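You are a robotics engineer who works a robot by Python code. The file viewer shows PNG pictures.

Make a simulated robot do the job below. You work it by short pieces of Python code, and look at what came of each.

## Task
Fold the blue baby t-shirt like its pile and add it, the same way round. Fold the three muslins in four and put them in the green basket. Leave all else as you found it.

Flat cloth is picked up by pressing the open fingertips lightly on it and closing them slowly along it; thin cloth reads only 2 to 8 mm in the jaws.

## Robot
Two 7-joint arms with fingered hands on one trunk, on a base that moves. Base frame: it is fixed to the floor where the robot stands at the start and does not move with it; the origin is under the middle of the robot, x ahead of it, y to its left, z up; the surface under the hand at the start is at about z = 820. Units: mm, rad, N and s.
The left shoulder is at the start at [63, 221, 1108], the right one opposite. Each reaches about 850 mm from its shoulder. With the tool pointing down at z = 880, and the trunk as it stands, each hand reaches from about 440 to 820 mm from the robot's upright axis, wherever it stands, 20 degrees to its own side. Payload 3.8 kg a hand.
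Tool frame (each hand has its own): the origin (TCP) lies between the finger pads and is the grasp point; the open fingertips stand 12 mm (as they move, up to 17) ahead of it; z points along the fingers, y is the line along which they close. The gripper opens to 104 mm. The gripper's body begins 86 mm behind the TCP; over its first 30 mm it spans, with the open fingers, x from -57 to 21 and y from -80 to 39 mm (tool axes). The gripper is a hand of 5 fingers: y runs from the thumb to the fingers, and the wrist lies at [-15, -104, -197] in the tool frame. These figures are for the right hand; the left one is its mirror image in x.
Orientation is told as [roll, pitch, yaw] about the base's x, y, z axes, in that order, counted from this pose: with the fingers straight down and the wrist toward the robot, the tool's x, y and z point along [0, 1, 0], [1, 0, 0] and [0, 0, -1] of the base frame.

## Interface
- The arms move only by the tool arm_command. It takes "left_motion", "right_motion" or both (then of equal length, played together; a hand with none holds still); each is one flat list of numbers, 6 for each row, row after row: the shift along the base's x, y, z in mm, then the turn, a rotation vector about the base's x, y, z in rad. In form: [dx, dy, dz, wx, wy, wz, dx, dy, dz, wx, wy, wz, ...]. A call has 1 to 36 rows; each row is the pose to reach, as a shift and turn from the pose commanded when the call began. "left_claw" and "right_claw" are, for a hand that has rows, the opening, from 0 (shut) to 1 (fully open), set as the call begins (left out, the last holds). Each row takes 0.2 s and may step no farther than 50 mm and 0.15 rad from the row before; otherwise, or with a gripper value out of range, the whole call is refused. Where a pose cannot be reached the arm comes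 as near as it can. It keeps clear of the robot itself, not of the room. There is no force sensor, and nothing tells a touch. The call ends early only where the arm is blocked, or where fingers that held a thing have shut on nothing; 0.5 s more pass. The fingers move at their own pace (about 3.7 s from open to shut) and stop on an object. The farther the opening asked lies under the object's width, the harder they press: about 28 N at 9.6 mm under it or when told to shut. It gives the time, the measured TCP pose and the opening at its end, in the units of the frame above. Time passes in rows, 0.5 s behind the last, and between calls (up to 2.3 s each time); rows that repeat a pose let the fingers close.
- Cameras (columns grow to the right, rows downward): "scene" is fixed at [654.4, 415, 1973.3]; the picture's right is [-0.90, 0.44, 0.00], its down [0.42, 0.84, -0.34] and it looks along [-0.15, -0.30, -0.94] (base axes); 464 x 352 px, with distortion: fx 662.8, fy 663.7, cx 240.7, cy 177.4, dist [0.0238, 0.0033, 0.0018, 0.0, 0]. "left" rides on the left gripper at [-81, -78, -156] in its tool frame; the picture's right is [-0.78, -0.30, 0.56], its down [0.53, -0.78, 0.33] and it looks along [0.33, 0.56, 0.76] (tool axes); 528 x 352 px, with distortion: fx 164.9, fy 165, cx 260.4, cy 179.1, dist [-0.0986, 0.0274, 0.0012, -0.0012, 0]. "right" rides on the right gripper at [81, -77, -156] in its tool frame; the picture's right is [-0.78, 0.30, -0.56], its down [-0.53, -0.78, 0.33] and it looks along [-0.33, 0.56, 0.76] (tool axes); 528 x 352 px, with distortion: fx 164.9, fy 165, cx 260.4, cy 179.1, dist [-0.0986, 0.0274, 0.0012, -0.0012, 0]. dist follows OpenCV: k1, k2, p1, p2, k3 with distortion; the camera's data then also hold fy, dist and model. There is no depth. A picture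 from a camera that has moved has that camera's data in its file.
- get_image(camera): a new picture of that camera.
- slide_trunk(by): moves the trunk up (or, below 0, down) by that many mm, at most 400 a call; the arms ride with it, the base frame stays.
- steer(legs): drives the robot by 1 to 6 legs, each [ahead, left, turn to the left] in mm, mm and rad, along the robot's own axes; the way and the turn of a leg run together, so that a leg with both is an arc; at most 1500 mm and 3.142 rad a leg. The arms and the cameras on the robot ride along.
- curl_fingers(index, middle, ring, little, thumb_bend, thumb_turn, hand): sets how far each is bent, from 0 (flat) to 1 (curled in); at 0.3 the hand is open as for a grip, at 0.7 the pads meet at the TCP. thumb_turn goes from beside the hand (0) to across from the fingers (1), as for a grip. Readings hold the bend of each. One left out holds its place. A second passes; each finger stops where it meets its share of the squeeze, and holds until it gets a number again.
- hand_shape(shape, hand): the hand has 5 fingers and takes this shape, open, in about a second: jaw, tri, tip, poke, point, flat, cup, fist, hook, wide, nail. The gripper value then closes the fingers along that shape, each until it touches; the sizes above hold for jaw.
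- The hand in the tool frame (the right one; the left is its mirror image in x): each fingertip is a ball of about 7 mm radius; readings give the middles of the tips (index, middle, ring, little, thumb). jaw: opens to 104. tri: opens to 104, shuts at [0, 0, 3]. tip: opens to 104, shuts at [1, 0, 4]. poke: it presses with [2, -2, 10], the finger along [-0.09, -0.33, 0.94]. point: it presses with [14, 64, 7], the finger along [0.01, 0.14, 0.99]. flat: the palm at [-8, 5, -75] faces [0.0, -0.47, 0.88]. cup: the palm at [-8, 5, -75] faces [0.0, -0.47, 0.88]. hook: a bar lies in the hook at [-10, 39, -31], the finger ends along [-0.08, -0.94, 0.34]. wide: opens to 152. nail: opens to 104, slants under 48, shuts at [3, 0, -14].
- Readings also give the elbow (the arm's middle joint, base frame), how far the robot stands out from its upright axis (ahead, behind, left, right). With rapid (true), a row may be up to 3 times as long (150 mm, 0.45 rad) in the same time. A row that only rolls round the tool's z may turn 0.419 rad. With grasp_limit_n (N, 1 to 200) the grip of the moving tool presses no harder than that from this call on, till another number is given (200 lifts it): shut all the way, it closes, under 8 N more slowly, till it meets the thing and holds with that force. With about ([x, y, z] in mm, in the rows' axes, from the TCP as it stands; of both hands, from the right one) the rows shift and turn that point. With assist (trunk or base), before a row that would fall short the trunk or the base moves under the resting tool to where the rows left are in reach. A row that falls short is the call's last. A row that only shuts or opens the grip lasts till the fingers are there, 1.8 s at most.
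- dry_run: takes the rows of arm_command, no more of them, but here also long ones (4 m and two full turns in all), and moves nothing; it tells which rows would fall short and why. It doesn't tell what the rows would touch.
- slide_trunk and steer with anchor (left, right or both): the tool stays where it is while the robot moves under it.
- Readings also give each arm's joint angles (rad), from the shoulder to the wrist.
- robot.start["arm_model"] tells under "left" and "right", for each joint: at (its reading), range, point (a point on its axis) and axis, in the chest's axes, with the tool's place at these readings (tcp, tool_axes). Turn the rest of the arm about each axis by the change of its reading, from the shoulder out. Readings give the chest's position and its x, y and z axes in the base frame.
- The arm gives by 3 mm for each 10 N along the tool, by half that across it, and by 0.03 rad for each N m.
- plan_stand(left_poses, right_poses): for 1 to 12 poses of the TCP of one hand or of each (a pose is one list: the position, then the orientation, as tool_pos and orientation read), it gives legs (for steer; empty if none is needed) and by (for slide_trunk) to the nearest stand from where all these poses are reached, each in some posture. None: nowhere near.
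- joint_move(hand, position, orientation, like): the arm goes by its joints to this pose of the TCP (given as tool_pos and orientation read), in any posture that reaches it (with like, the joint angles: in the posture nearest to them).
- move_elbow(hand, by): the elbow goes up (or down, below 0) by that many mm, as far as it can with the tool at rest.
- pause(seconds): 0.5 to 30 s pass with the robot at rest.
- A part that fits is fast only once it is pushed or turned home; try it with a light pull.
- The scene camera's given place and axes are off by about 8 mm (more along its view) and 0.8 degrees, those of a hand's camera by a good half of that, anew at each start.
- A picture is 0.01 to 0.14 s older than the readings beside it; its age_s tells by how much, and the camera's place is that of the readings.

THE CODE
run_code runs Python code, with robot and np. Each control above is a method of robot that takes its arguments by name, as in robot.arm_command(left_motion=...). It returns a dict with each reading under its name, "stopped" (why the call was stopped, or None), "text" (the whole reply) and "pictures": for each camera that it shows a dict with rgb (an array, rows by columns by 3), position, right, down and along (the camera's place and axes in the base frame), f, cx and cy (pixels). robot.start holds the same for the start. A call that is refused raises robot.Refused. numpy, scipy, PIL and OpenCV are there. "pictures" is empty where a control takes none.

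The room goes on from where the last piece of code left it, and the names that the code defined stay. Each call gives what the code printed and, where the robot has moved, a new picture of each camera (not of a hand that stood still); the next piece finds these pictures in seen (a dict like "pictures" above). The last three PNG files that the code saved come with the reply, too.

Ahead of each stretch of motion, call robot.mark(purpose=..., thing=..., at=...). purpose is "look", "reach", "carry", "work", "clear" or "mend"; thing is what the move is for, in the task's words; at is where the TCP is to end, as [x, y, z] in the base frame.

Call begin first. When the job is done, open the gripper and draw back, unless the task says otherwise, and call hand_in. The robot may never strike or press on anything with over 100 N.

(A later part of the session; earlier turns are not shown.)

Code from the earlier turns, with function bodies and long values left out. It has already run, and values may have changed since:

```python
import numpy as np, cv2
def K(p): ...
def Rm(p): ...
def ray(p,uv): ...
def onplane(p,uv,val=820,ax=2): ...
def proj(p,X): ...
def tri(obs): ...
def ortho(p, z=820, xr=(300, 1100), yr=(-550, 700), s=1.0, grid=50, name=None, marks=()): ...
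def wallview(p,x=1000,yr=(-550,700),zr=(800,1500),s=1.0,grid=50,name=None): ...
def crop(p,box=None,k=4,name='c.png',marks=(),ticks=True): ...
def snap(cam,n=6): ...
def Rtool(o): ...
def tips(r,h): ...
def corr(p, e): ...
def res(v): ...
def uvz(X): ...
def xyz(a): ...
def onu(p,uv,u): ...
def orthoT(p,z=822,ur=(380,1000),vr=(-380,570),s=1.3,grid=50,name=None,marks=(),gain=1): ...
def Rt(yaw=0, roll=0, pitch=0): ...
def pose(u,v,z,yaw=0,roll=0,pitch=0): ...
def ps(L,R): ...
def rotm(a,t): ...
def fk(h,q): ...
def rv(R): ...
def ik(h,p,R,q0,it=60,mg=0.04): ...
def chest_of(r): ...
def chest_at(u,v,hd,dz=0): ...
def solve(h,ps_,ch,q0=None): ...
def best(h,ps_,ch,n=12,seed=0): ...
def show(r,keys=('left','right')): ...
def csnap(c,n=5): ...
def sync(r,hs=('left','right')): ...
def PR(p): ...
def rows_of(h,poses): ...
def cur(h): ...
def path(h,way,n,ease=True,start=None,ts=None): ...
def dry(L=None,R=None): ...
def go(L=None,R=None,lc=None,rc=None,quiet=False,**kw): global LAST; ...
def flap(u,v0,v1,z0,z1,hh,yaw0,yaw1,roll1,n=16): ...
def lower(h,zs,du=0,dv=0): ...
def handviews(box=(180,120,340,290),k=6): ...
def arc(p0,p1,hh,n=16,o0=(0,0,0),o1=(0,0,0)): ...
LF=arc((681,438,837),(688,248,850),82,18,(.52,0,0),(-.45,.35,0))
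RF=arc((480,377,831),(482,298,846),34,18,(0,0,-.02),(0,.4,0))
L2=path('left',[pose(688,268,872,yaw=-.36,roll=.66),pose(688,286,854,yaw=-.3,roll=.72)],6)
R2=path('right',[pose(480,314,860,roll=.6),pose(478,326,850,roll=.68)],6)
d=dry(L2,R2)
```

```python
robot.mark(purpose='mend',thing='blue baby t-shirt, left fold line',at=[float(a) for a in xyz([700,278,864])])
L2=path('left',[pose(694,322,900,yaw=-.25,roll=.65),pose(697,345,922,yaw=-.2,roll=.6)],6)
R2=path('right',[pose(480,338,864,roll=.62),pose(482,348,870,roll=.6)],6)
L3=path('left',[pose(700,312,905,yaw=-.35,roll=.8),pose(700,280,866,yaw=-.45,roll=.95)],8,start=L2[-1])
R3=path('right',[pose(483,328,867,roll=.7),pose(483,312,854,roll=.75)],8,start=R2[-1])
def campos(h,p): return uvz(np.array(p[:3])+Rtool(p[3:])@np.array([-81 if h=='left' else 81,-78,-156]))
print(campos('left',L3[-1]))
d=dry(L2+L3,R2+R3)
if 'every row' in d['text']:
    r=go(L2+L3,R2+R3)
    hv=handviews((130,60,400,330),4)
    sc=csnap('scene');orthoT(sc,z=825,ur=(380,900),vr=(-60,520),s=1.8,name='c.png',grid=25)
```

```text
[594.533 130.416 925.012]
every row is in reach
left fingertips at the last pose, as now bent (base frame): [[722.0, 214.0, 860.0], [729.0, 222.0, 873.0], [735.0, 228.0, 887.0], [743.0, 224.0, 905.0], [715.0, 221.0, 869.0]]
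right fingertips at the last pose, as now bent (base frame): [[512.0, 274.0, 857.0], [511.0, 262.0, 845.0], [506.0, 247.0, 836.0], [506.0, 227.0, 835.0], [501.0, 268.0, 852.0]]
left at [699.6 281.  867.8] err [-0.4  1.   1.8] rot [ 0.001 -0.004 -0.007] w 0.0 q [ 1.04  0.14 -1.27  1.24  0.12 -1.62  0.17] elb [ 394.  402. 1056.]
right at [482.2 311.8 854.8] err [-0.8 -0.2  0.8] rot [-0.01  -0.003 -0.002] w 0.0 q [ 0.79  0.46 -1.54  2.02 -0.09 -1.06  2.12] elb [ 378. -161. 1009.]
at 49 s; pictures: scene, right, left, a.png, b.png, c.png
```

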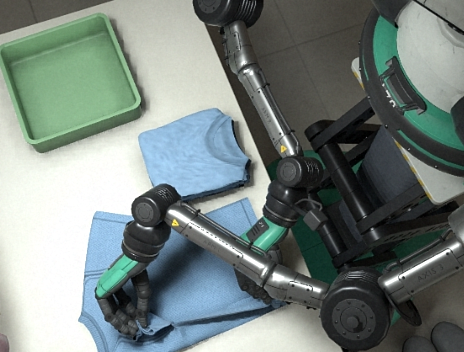

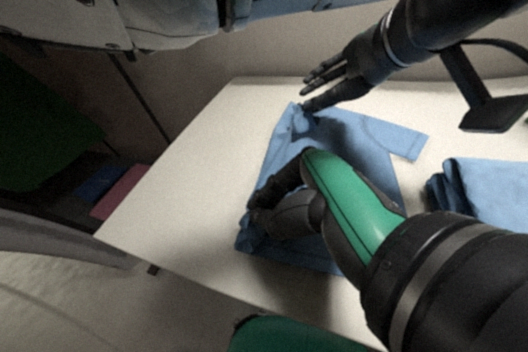

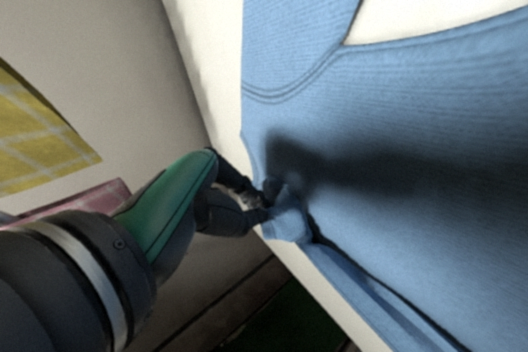

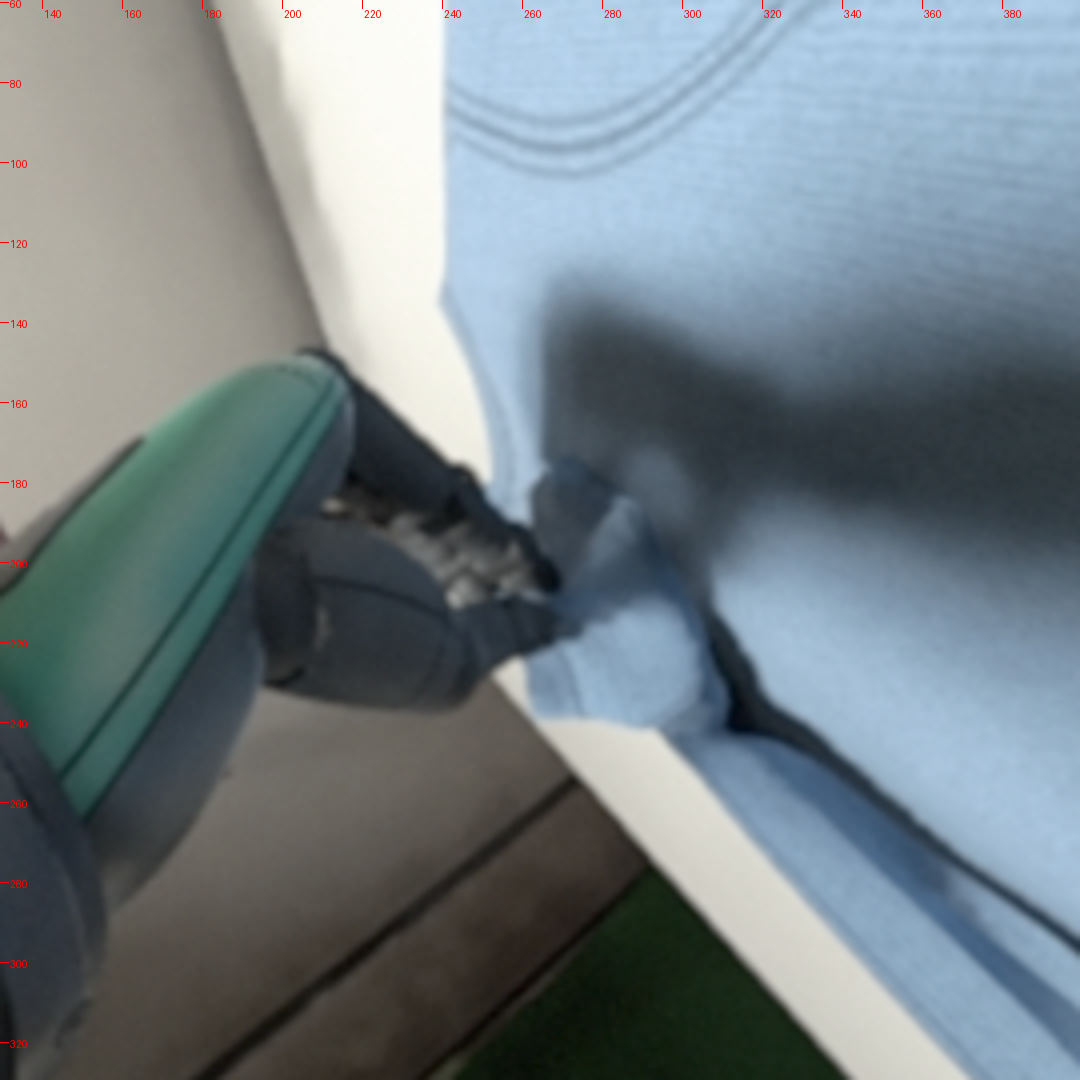

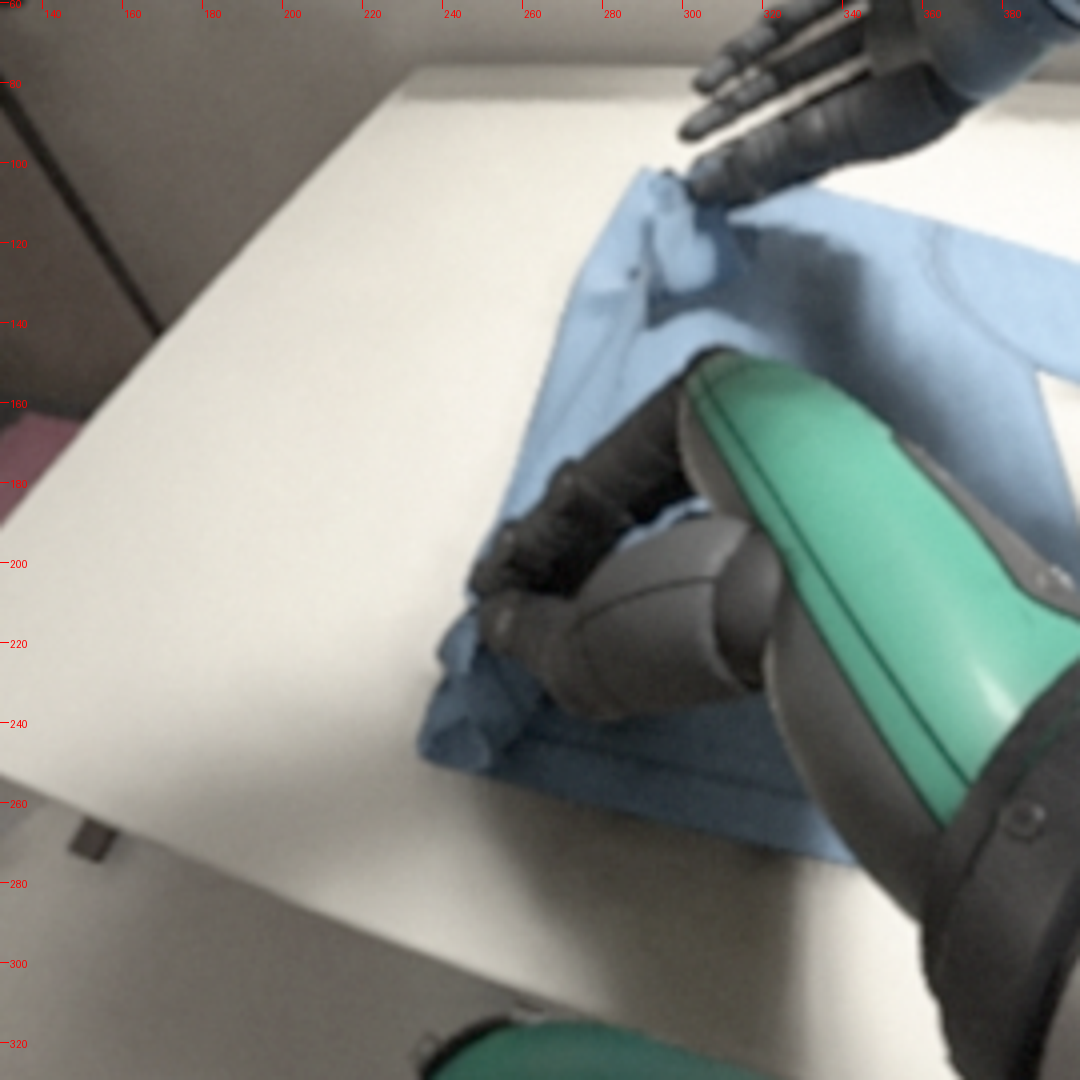

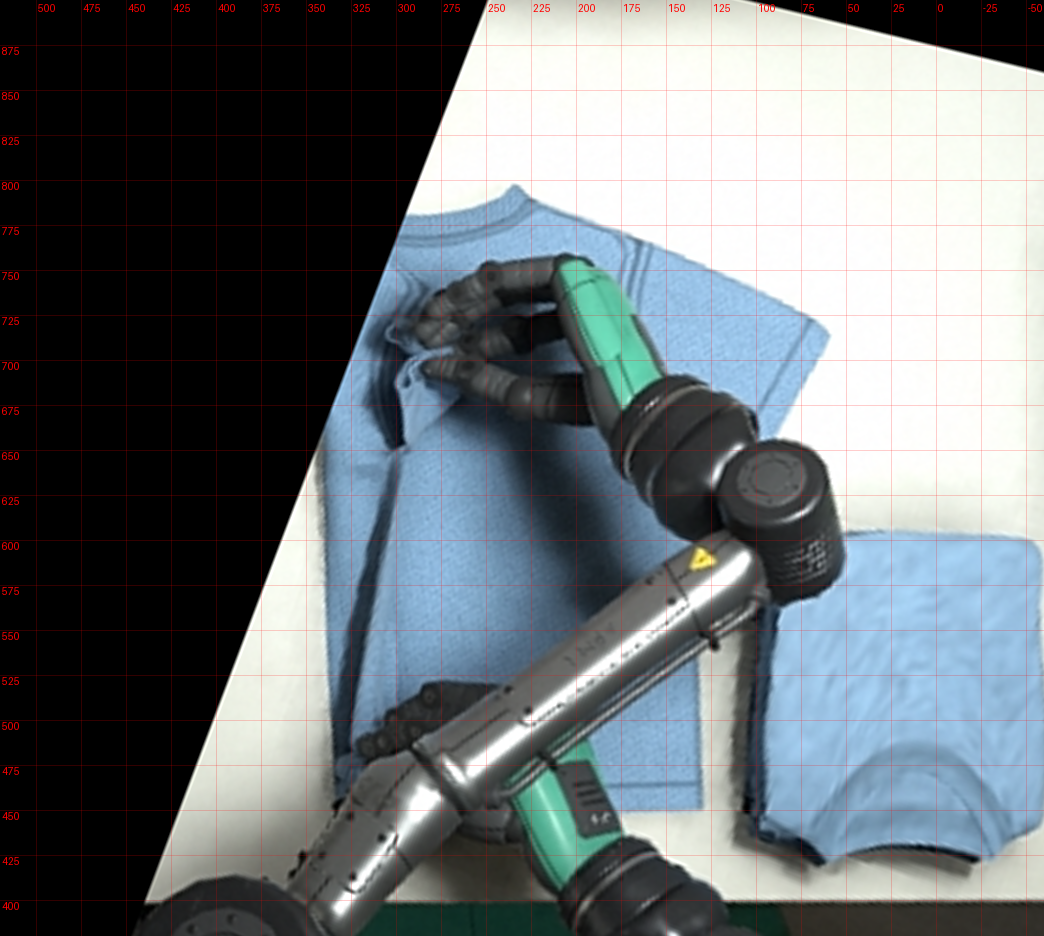

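```python
robot.mark(purpose='clear',thing='blue baby t-shirt, left hem corner',at=[float(a) for a in xyz([470,240,890])])
R2=[pose(483,310,854,roll=.75),pose(483,305,854,roll=.75),pose(483,297,853,roll=.73),pose(483,286,853,roll=.7),pose(481,270,858,roll=.62),pose(477,252,872,roll=.52),pose(473,240,888,roll=.42)]
r=go(None,R2,rc=.3)
hv=handviews((130,60,400,330),4)
sc=csnap('scene');orthoT(sc,z=825,ur=(380,900),vr=(-60,520),s=1.8,name='c.png',grid=25)
```

```text
right at [472.2 240.1 888.7] err [-0.8  0.1  0.7] rot [-0.005  0.     0.003] w 31.4 q [ 0.96  0.54 -1.54  2.25  0.19 -1.44  1.9 ] elb [ 404. -181. 1048.]
at 52 s; pictures: scene, right, a.png, b.png, c.png
```

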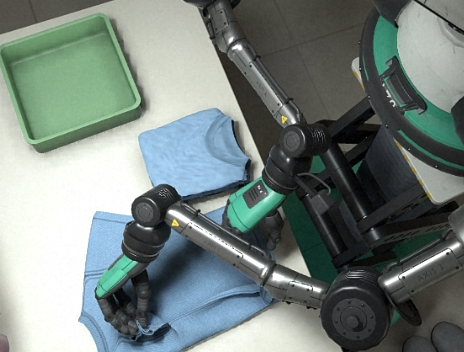

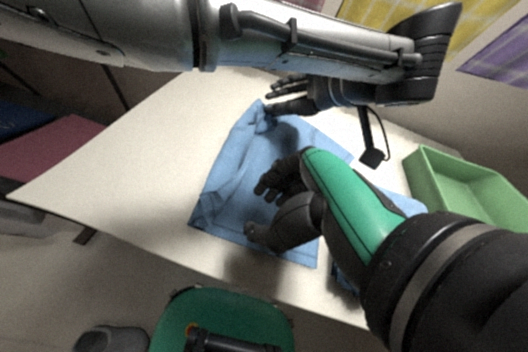

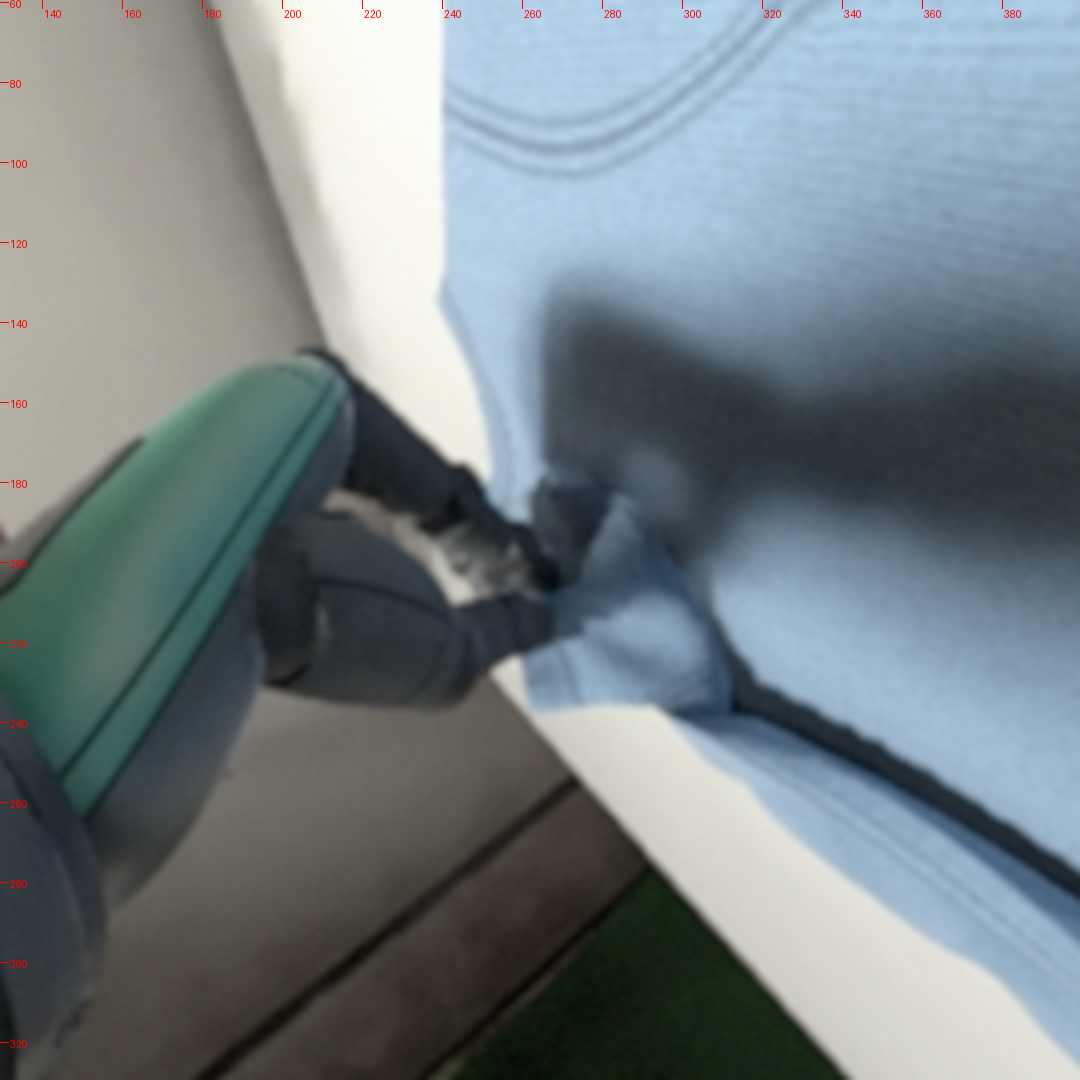

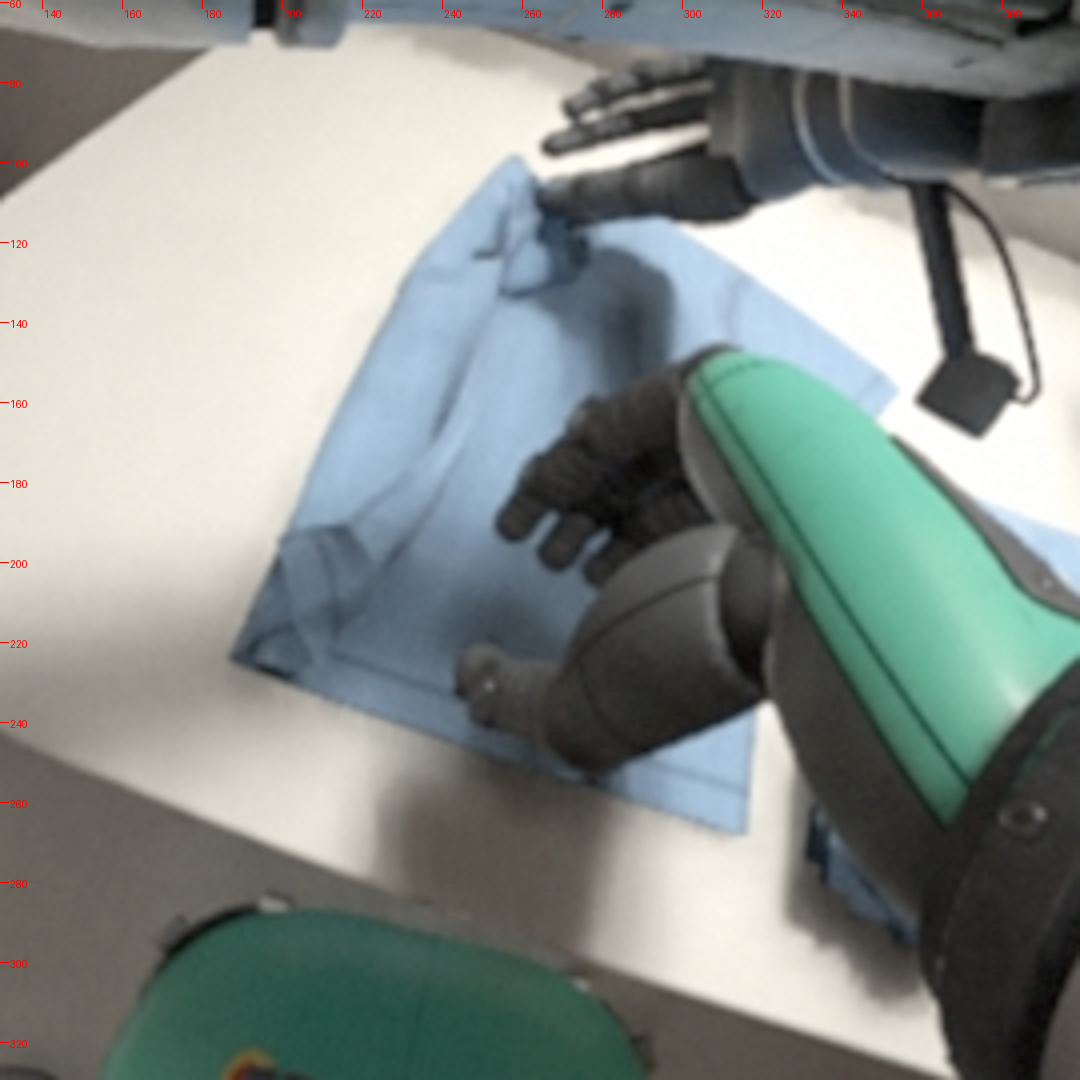

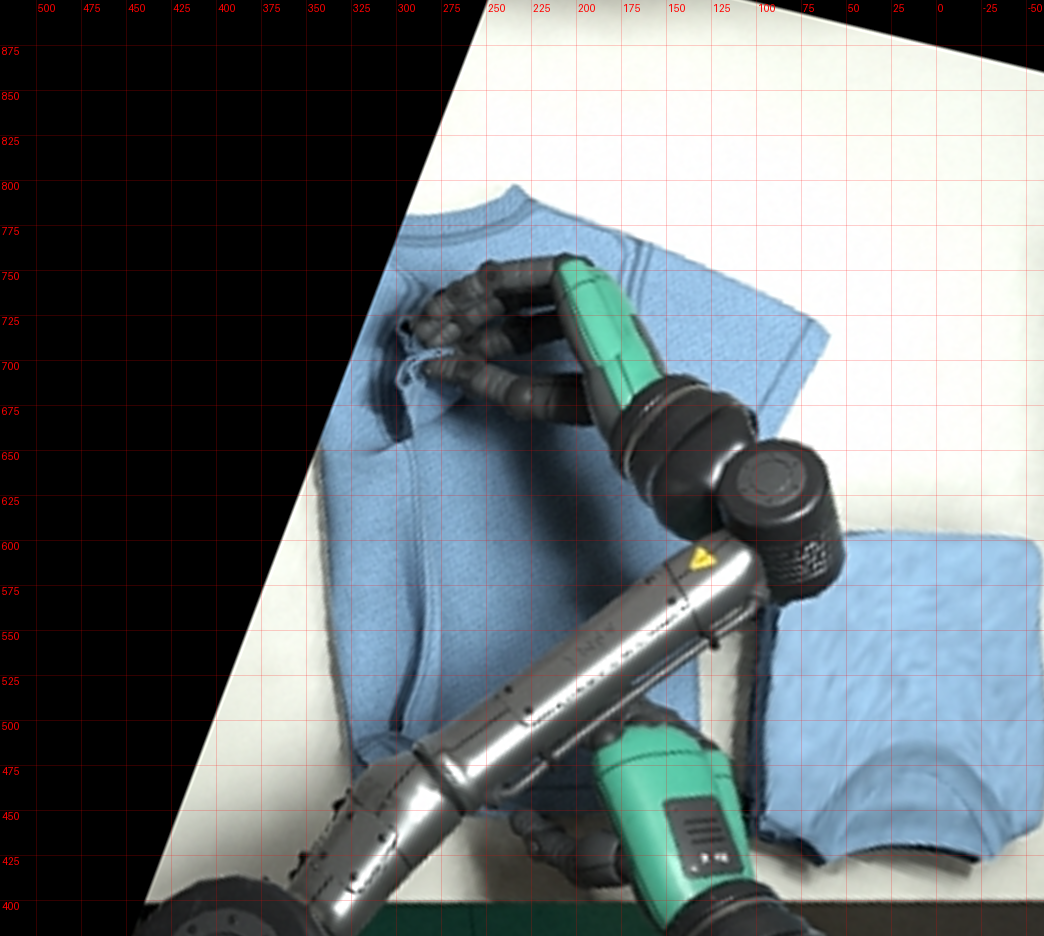

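```python
robot.mark(purpose='clear',thing='blue baby t-shirt, left sleeve',at=[float(a) for a in xyz([660,300,960])])
L2=[pose(700,276,866,-.45,1.0),pose(700,266,866,-.48,1.02),pose(700,253,866,-.5,1.0),pose(700,240,868,-.5,.92),pose(699,228,874,-.5,.82)]
L3=path('left',[pose(695,222,905,-.5,.6),pose(660,290,965,-.4,.2)],9,start=L2[-1])
for p in L2: print(campos('left',p))
R3=path('right',[pose(465,190,930,0,.25),pose(490,110,975,0,0)],14)
d=dry(L2+L3,R3)
if 'every row' in d['text']:
    r=go(L2+L3,R3,lc=.3)
    hv={c:csnap(c) for c in ('left','right','scene')}
    for c,n in (('left','a.png'),('right','b.png'),('scene','c.png')): orthoT(hv[c],z=826,ur=(400,840),vr=(20,440),s=2.2,name=n,grid=25)
```

```text
[594.533 123.654 917.462]
[593.41  114.32  917.116]
[592.715 103.528 921.939]
[592.715  95.477 935.705]
[591.715  90.958 955.795]
every row is in reach
left fingertips at the last pose, as now bent (base frame): [[683.0, 222.0, 961.0], [690.0, 233.0, 964.0], [696.0, 252.0, 971.0], [704.0, 261.0, 986.0], [678.0, 233.0, 964.0]]
right fingertips at the last pose, as now bent (base frame): [[521.0, 68.0, 972.0], [519.0, 51.0, 972.0], [518.0, 36.0, 975.0], [518.0, 19.0, 989.0], [474.0, 67.0, 973.0]]
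left at [659.6 290.  967.1] err [-0.4  0.   2.1] rot [ 0.004 -0.005 -0.001] w 32.6 q [ 0.85  0.48 -0.73  1.83  0.57 -1.55  0.25] elb [ 340.  501. 1039.]
right at [489.2 109.7 975.6] err [-0.8 -0.3  0.6] rot [ 0.002 -0.002 -0.002] w 31.4 q [ 1.17  0.73 -1.35  2.47  0.61 -1.85  1.6 ] elb [ 418. -228. 1114.]
at 55 s; pictures: scene, right, left, a.png, b.png, c.png
```

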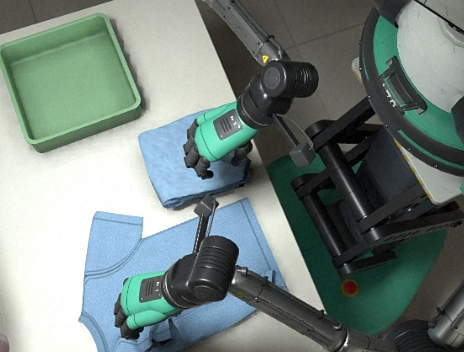

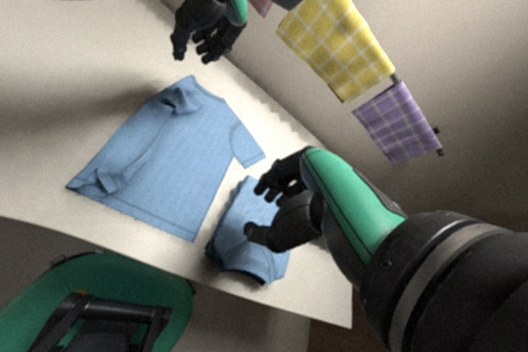

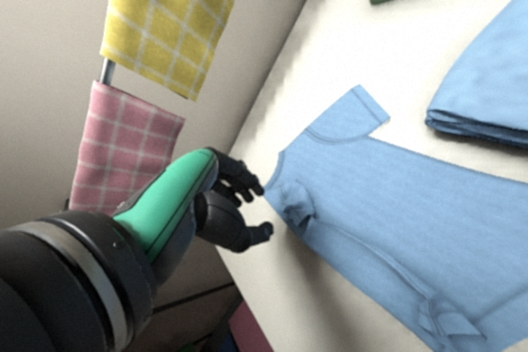

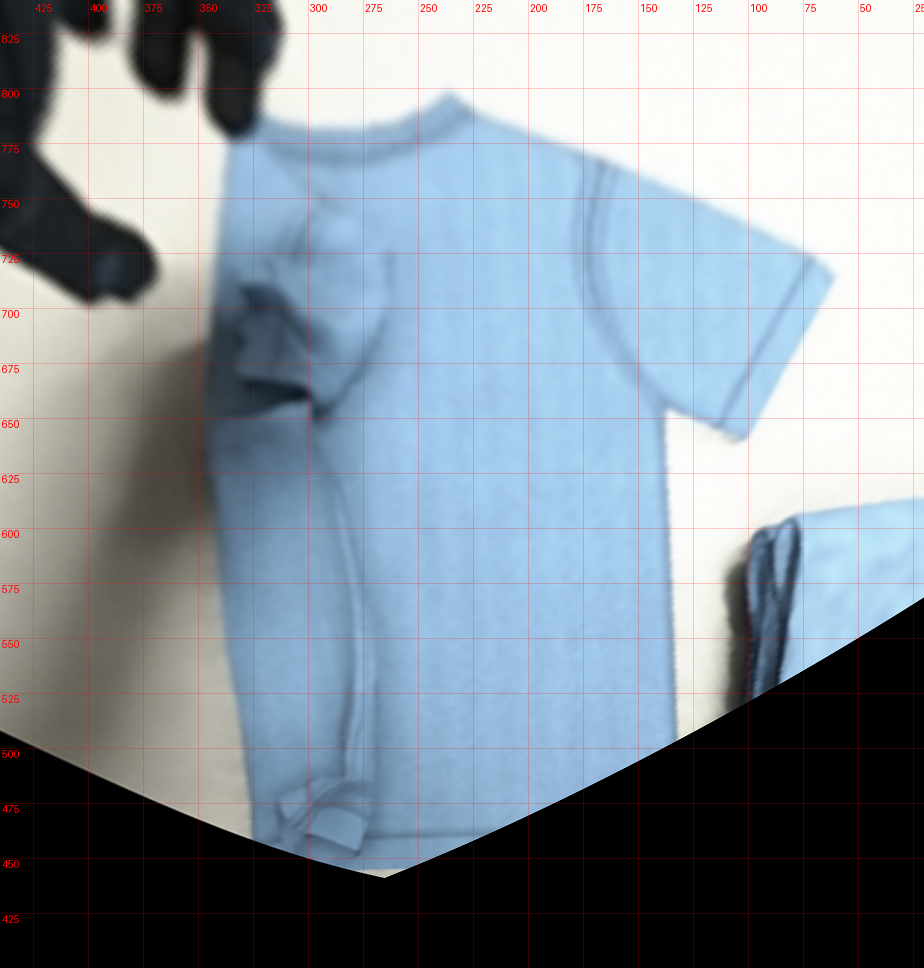

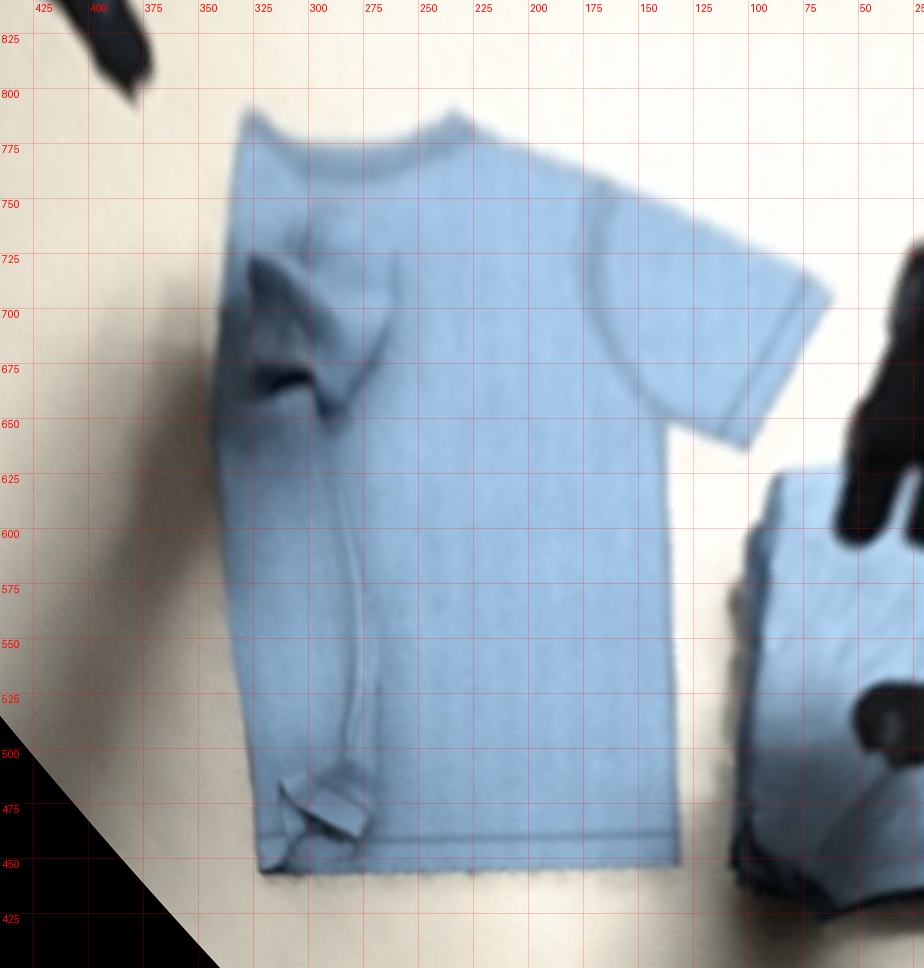

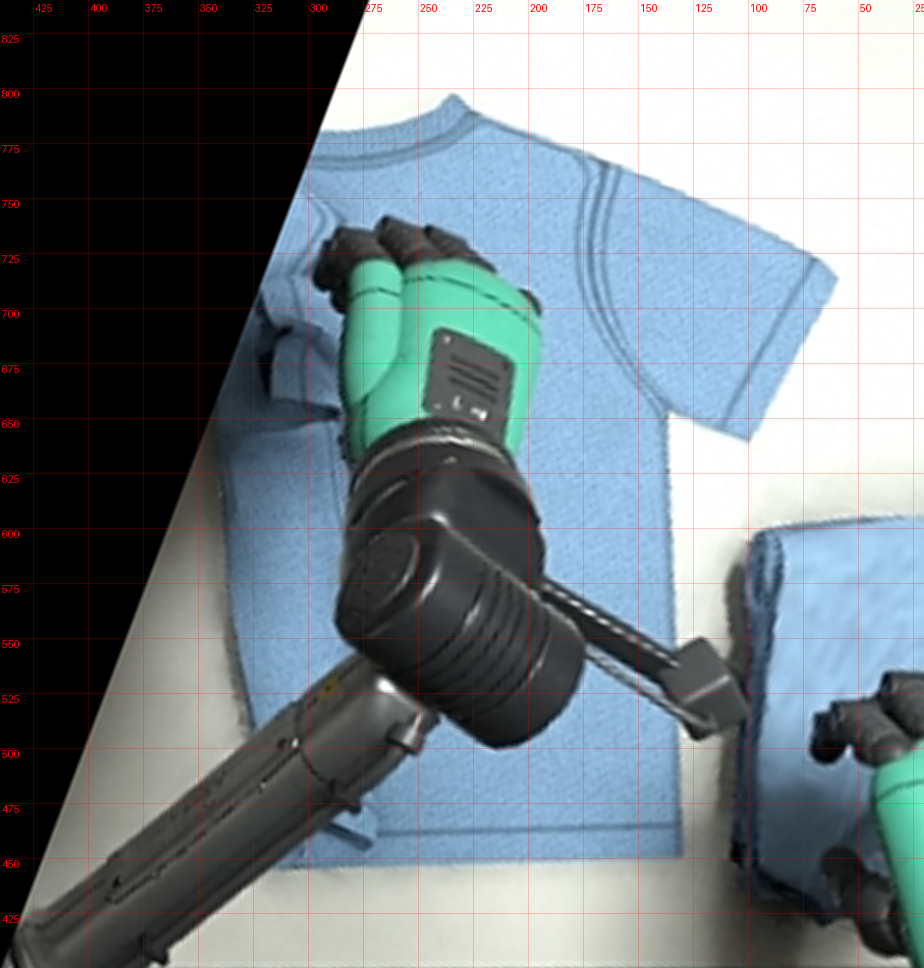

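```python
def enh(p,g=1.0,sharp=1.0):
    q=dict(p);a=p['rgb'].astype(np.float32)
    b=cv2.GaussianBlur(a,(0,0),1.5);a=a+sharp*(a-b)
    q['rgb']=(255*(np.clip(a,0,255)/255.)**g).astype(np.uint8);return q
hv={c:csnap(c,12) for c in ('left','right','scene')}
crop(enh(hv['left']),(255,160,355,260),10,'a.png')
crop(enh(hv['left']),(400,270,510,352),10,'b.png')
crop(enh(hv['right']),(55,65,225,215),7,'c.png')
```

```text
at 55 s; pictures: a.png, b.png, c.png
```

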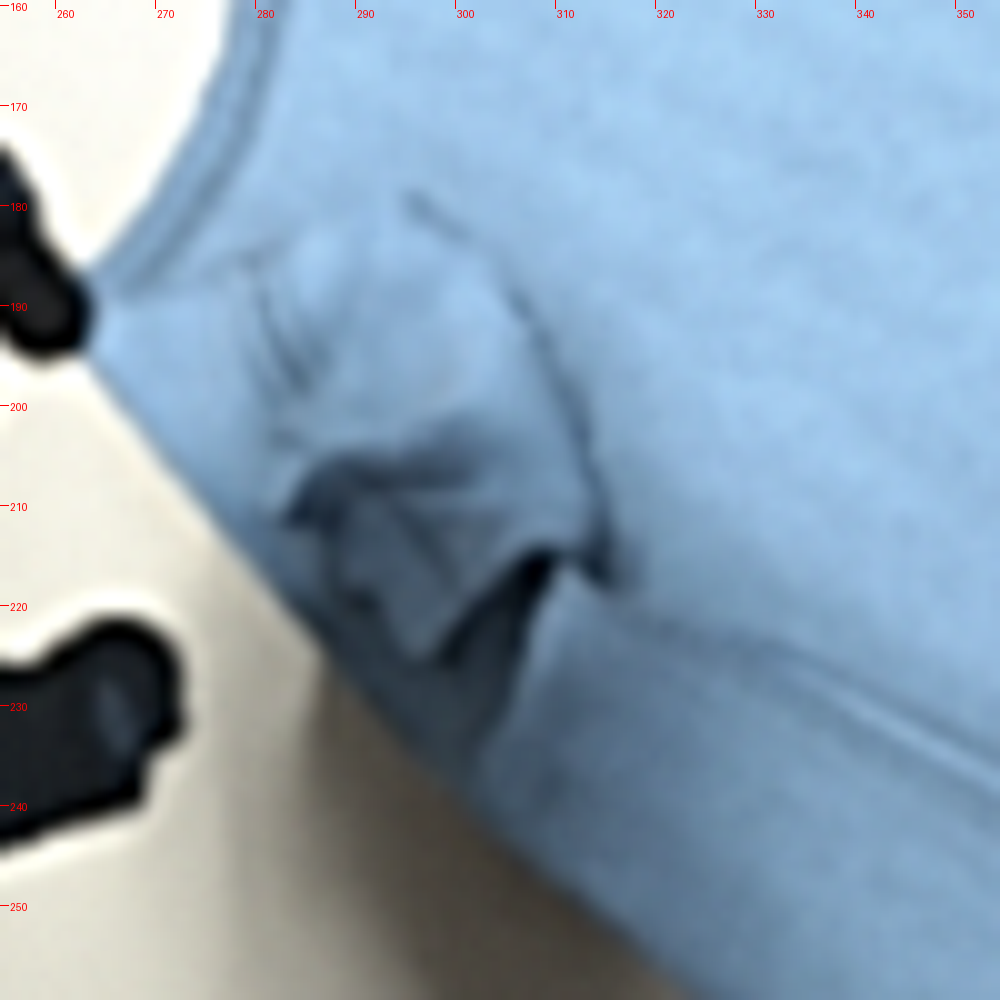

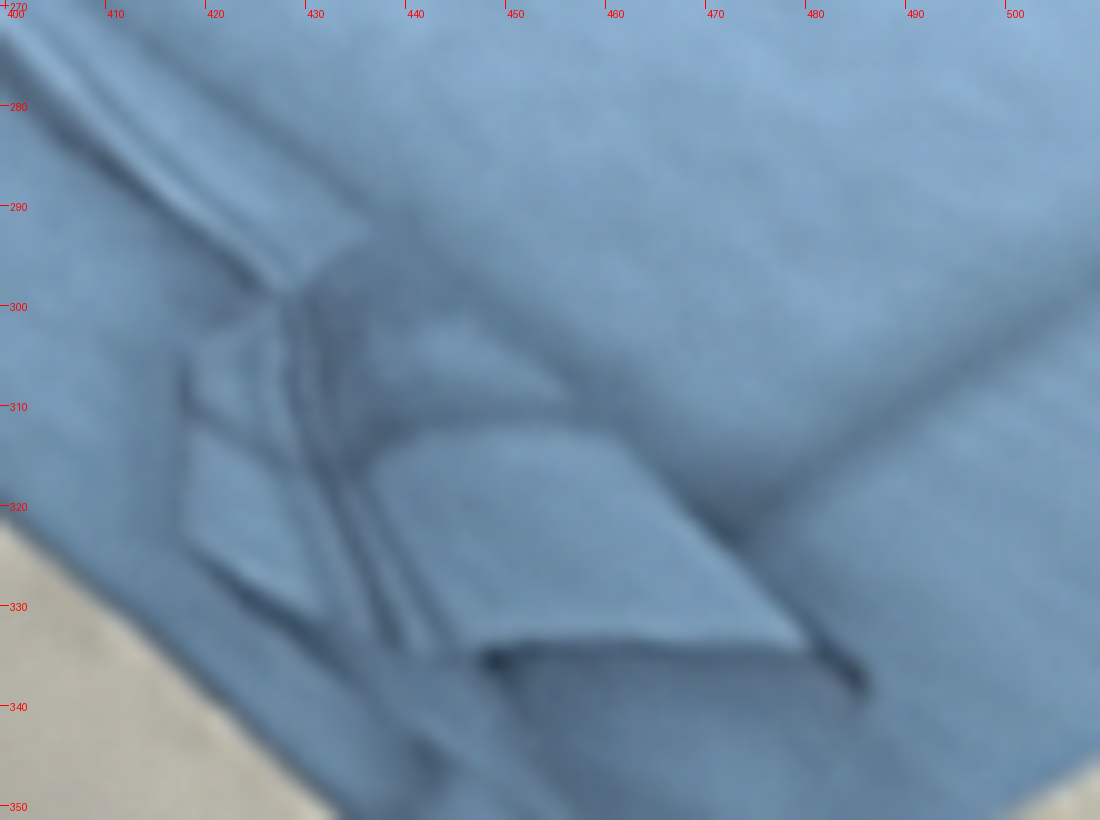

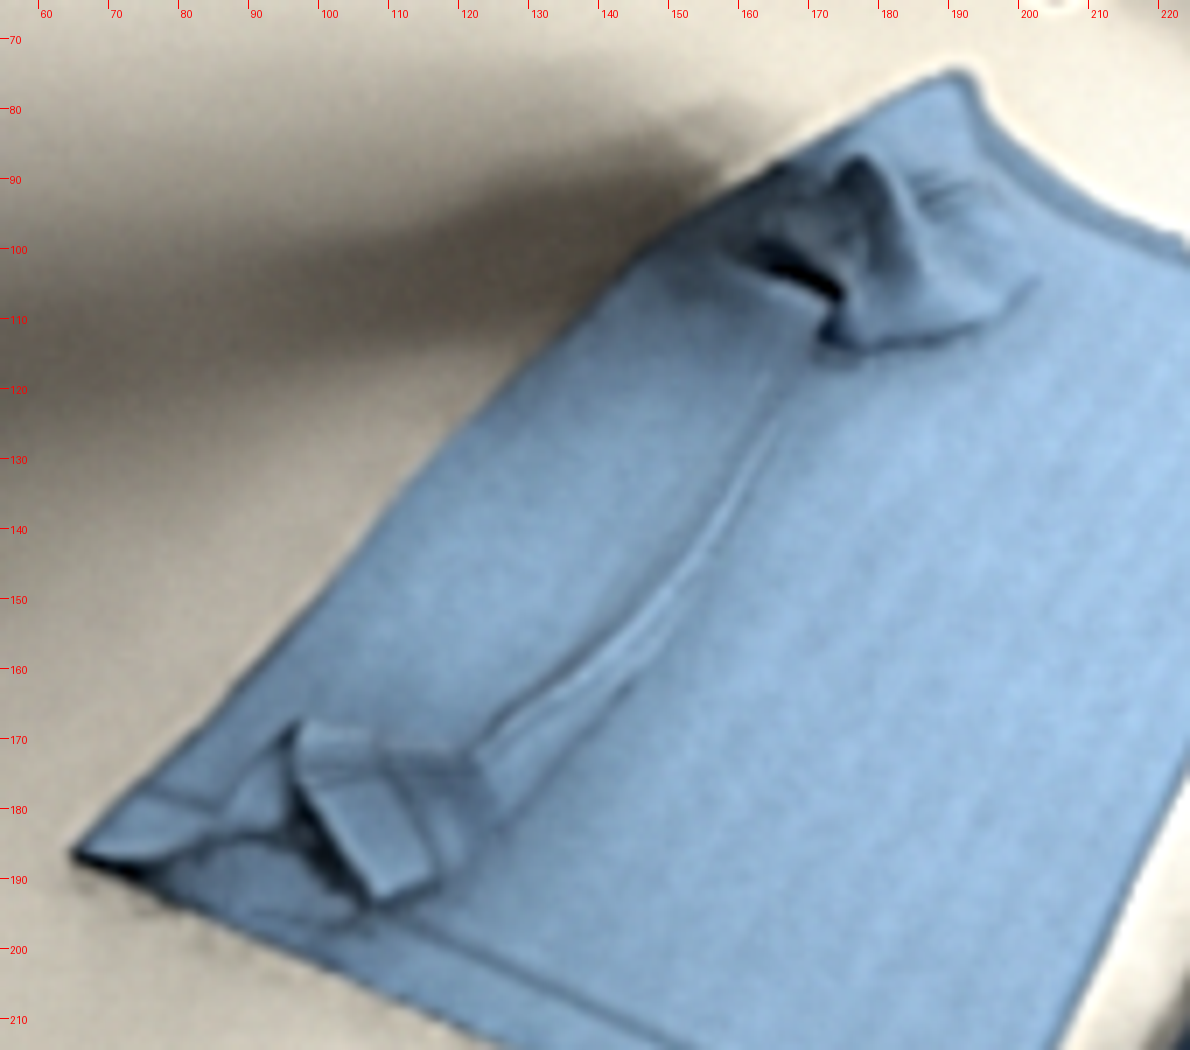

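```python
for n,o in {'cuff low corner':[('left',(297.5,225.5)),('right',(162.5,100))],'cuff top':[('left',(283.5,212)),('right',(175,89))],'sleeve gap top':[('left',(309,214.5)),('right',(175,106))],
'zbend near':[('left',(315,218)),('right',(174,115))],'zbend far':[('left',(295.5,179.5)),('right',(203,104))],
'hem corner':[('left',(418,323.5)),('right',(96,176.5))],'hem corner2':[('left',(418,306)),('right',(97.5,167.5))],'hem fold':[('left',(481,335)),('right',(108,192.5))],'edge':[('left',(428,299.5)),('right',(122,172))]}.items():
    X,e=tri([(hv[c],uv) for c,uv in o]); print(n,uvz(X).round(1),np.round(e,1),proj(hv['scene'],X).round(0))
crop(enh(hv['scene']),(120,280,200,352),12,'a.png')
crop(enh(hv['scene']),(225,265,305,337),12,'b.png')
```

```text
cuff low corner [669.1 328.9 822.2] [2.7 2.7] [[168. 347.]]
cuff top [700.8 322.6 838.5] [2.3 2.3] [[148. 349.]]
sleeve gap top [654.1 292.5 846.1] [0.7 0.7] [[168. 321.]]
zbend near [648.4 291.7 828.1] [4.6 4.6] [[172. 321.]]
zbend far [721.7 260.6 830.1] [1.2 1.2] [[125. 319.]]
hem corner [474.4 313.2 815.3] [3.9 3.9] [[272. 297.]]
hem corner2 [485.  303.6 829.2] [7.2 7.2] [[265. 293.]]
hem fold [457.6 274.9 838.7] [0.4 0.4] [[273. 271.]]
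edge [490.3 277.6 846.6] [0.6 0.6] [[257. 278.]]
at 55 s; pictures: a.png, b.png
```

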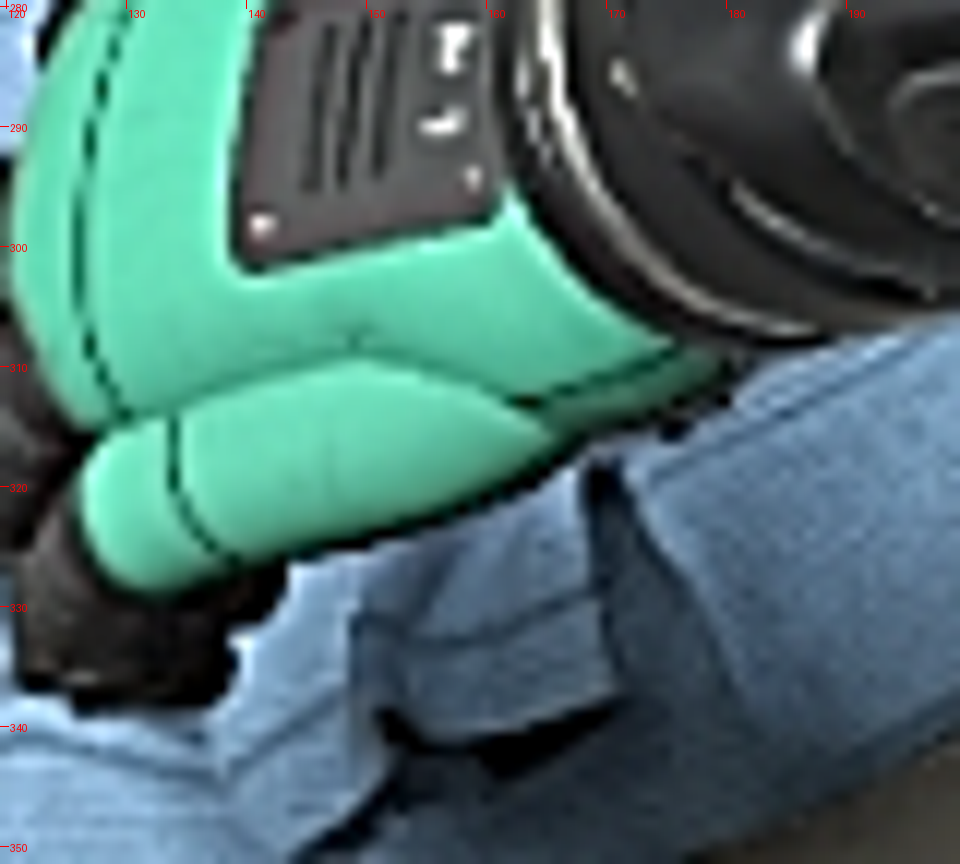

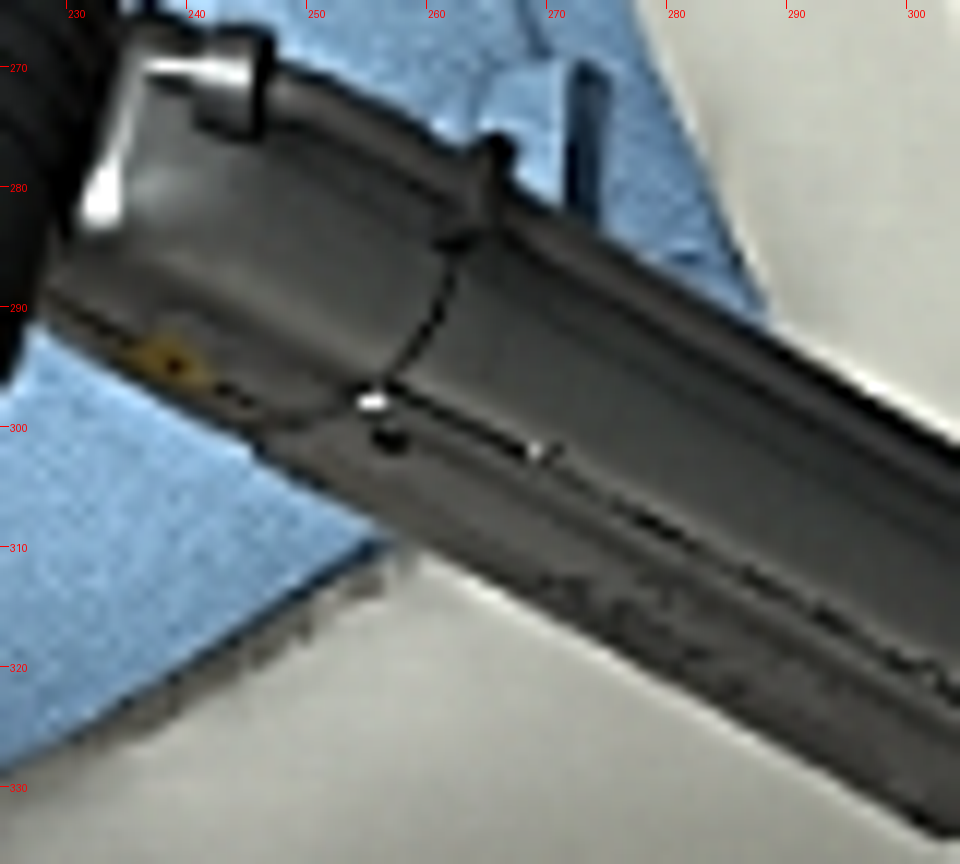

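```python
for n,o in {'cuff low corner':[('left',(297.5,225.5)),('scene',(171,337.5))],'cuff mid':[('left',(288,217)),('scene',(153,341))],'gap':[('left',(309,214.5)),('scene',(168.5,318)),('right',(175,106))]}.items():
    X,e=tri([(hv[c],uv) for c,uv in o]); print(n,uvz(X).round(1),np.round(e,1))
H=np.pi/2
La=path('left',[pose(675,318,920,-1.2,-.3),pose(680,322,872,-H,-.5)],12)
seq=path('left',[pose(680,312,845,-H,-.5),pose(670,350,922,-H,0),pose(668,300,900,-H,.5),pose(668,262,842,-H,.9)],20,start=La[-1])
d=dry(La+seq)
if 'every row' in d['text']:
    robot.mark(purpose='mend',thing='blue baby t-shirt, left cuff',at=[float(a) for a in xyz([680,312,845])])
    r=go(La,lc=.3)
    hv2={c:csnap(c,8) for c in ('left','right','scene')}
    T=tips(r,'left');print(uvz(T))
    crop(enh(hv2['left'],.8),(200,130,380,300),6,'a.png',marks=T)
    crop(enh(hv2['right']),(110,30,240,150),8,'b.png',marks=T)
    crop(enh(hv2['scene']),(90,260,220,352),8,'c.png',marks=T)
```

```text
cuff low corner [658.1 320.3 850.2] [0. 0.]
cuff mid [684.  318.  852.6] [4.1 4.1]
gap [651.5 290.3 851.1] [1.5 1.3 1.2]
every row is in reach
left fingertips at the last pose, as now bent (base frame): [[682.0, 189.0, 823.0], [698.0, 187.0, 824.0], [715.0, 182.0, 825.0], [729.0, 171.0, 832.0], [690.0, 216.0, 860.0]]
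left at [679.2 321.7 874.1] err [-0.8 -0.3  2.1] rot [-0.011 -0.005  0.001] w 32.6 q [ 0.94  0.33 -0.45  0.69  1.7  -1.6  -1.7 ] elb [ 372.  468. 1054.]
[[673.699 299.911 882.104]
 [689.192 299.671 883.375]
 [707.575 301.011 885.843]
 [722.503 305.432 896.878]
 [679.082 339.969 860.535]]
at 58 s; pictures: scene, left, a.png, b.png, c.png
```

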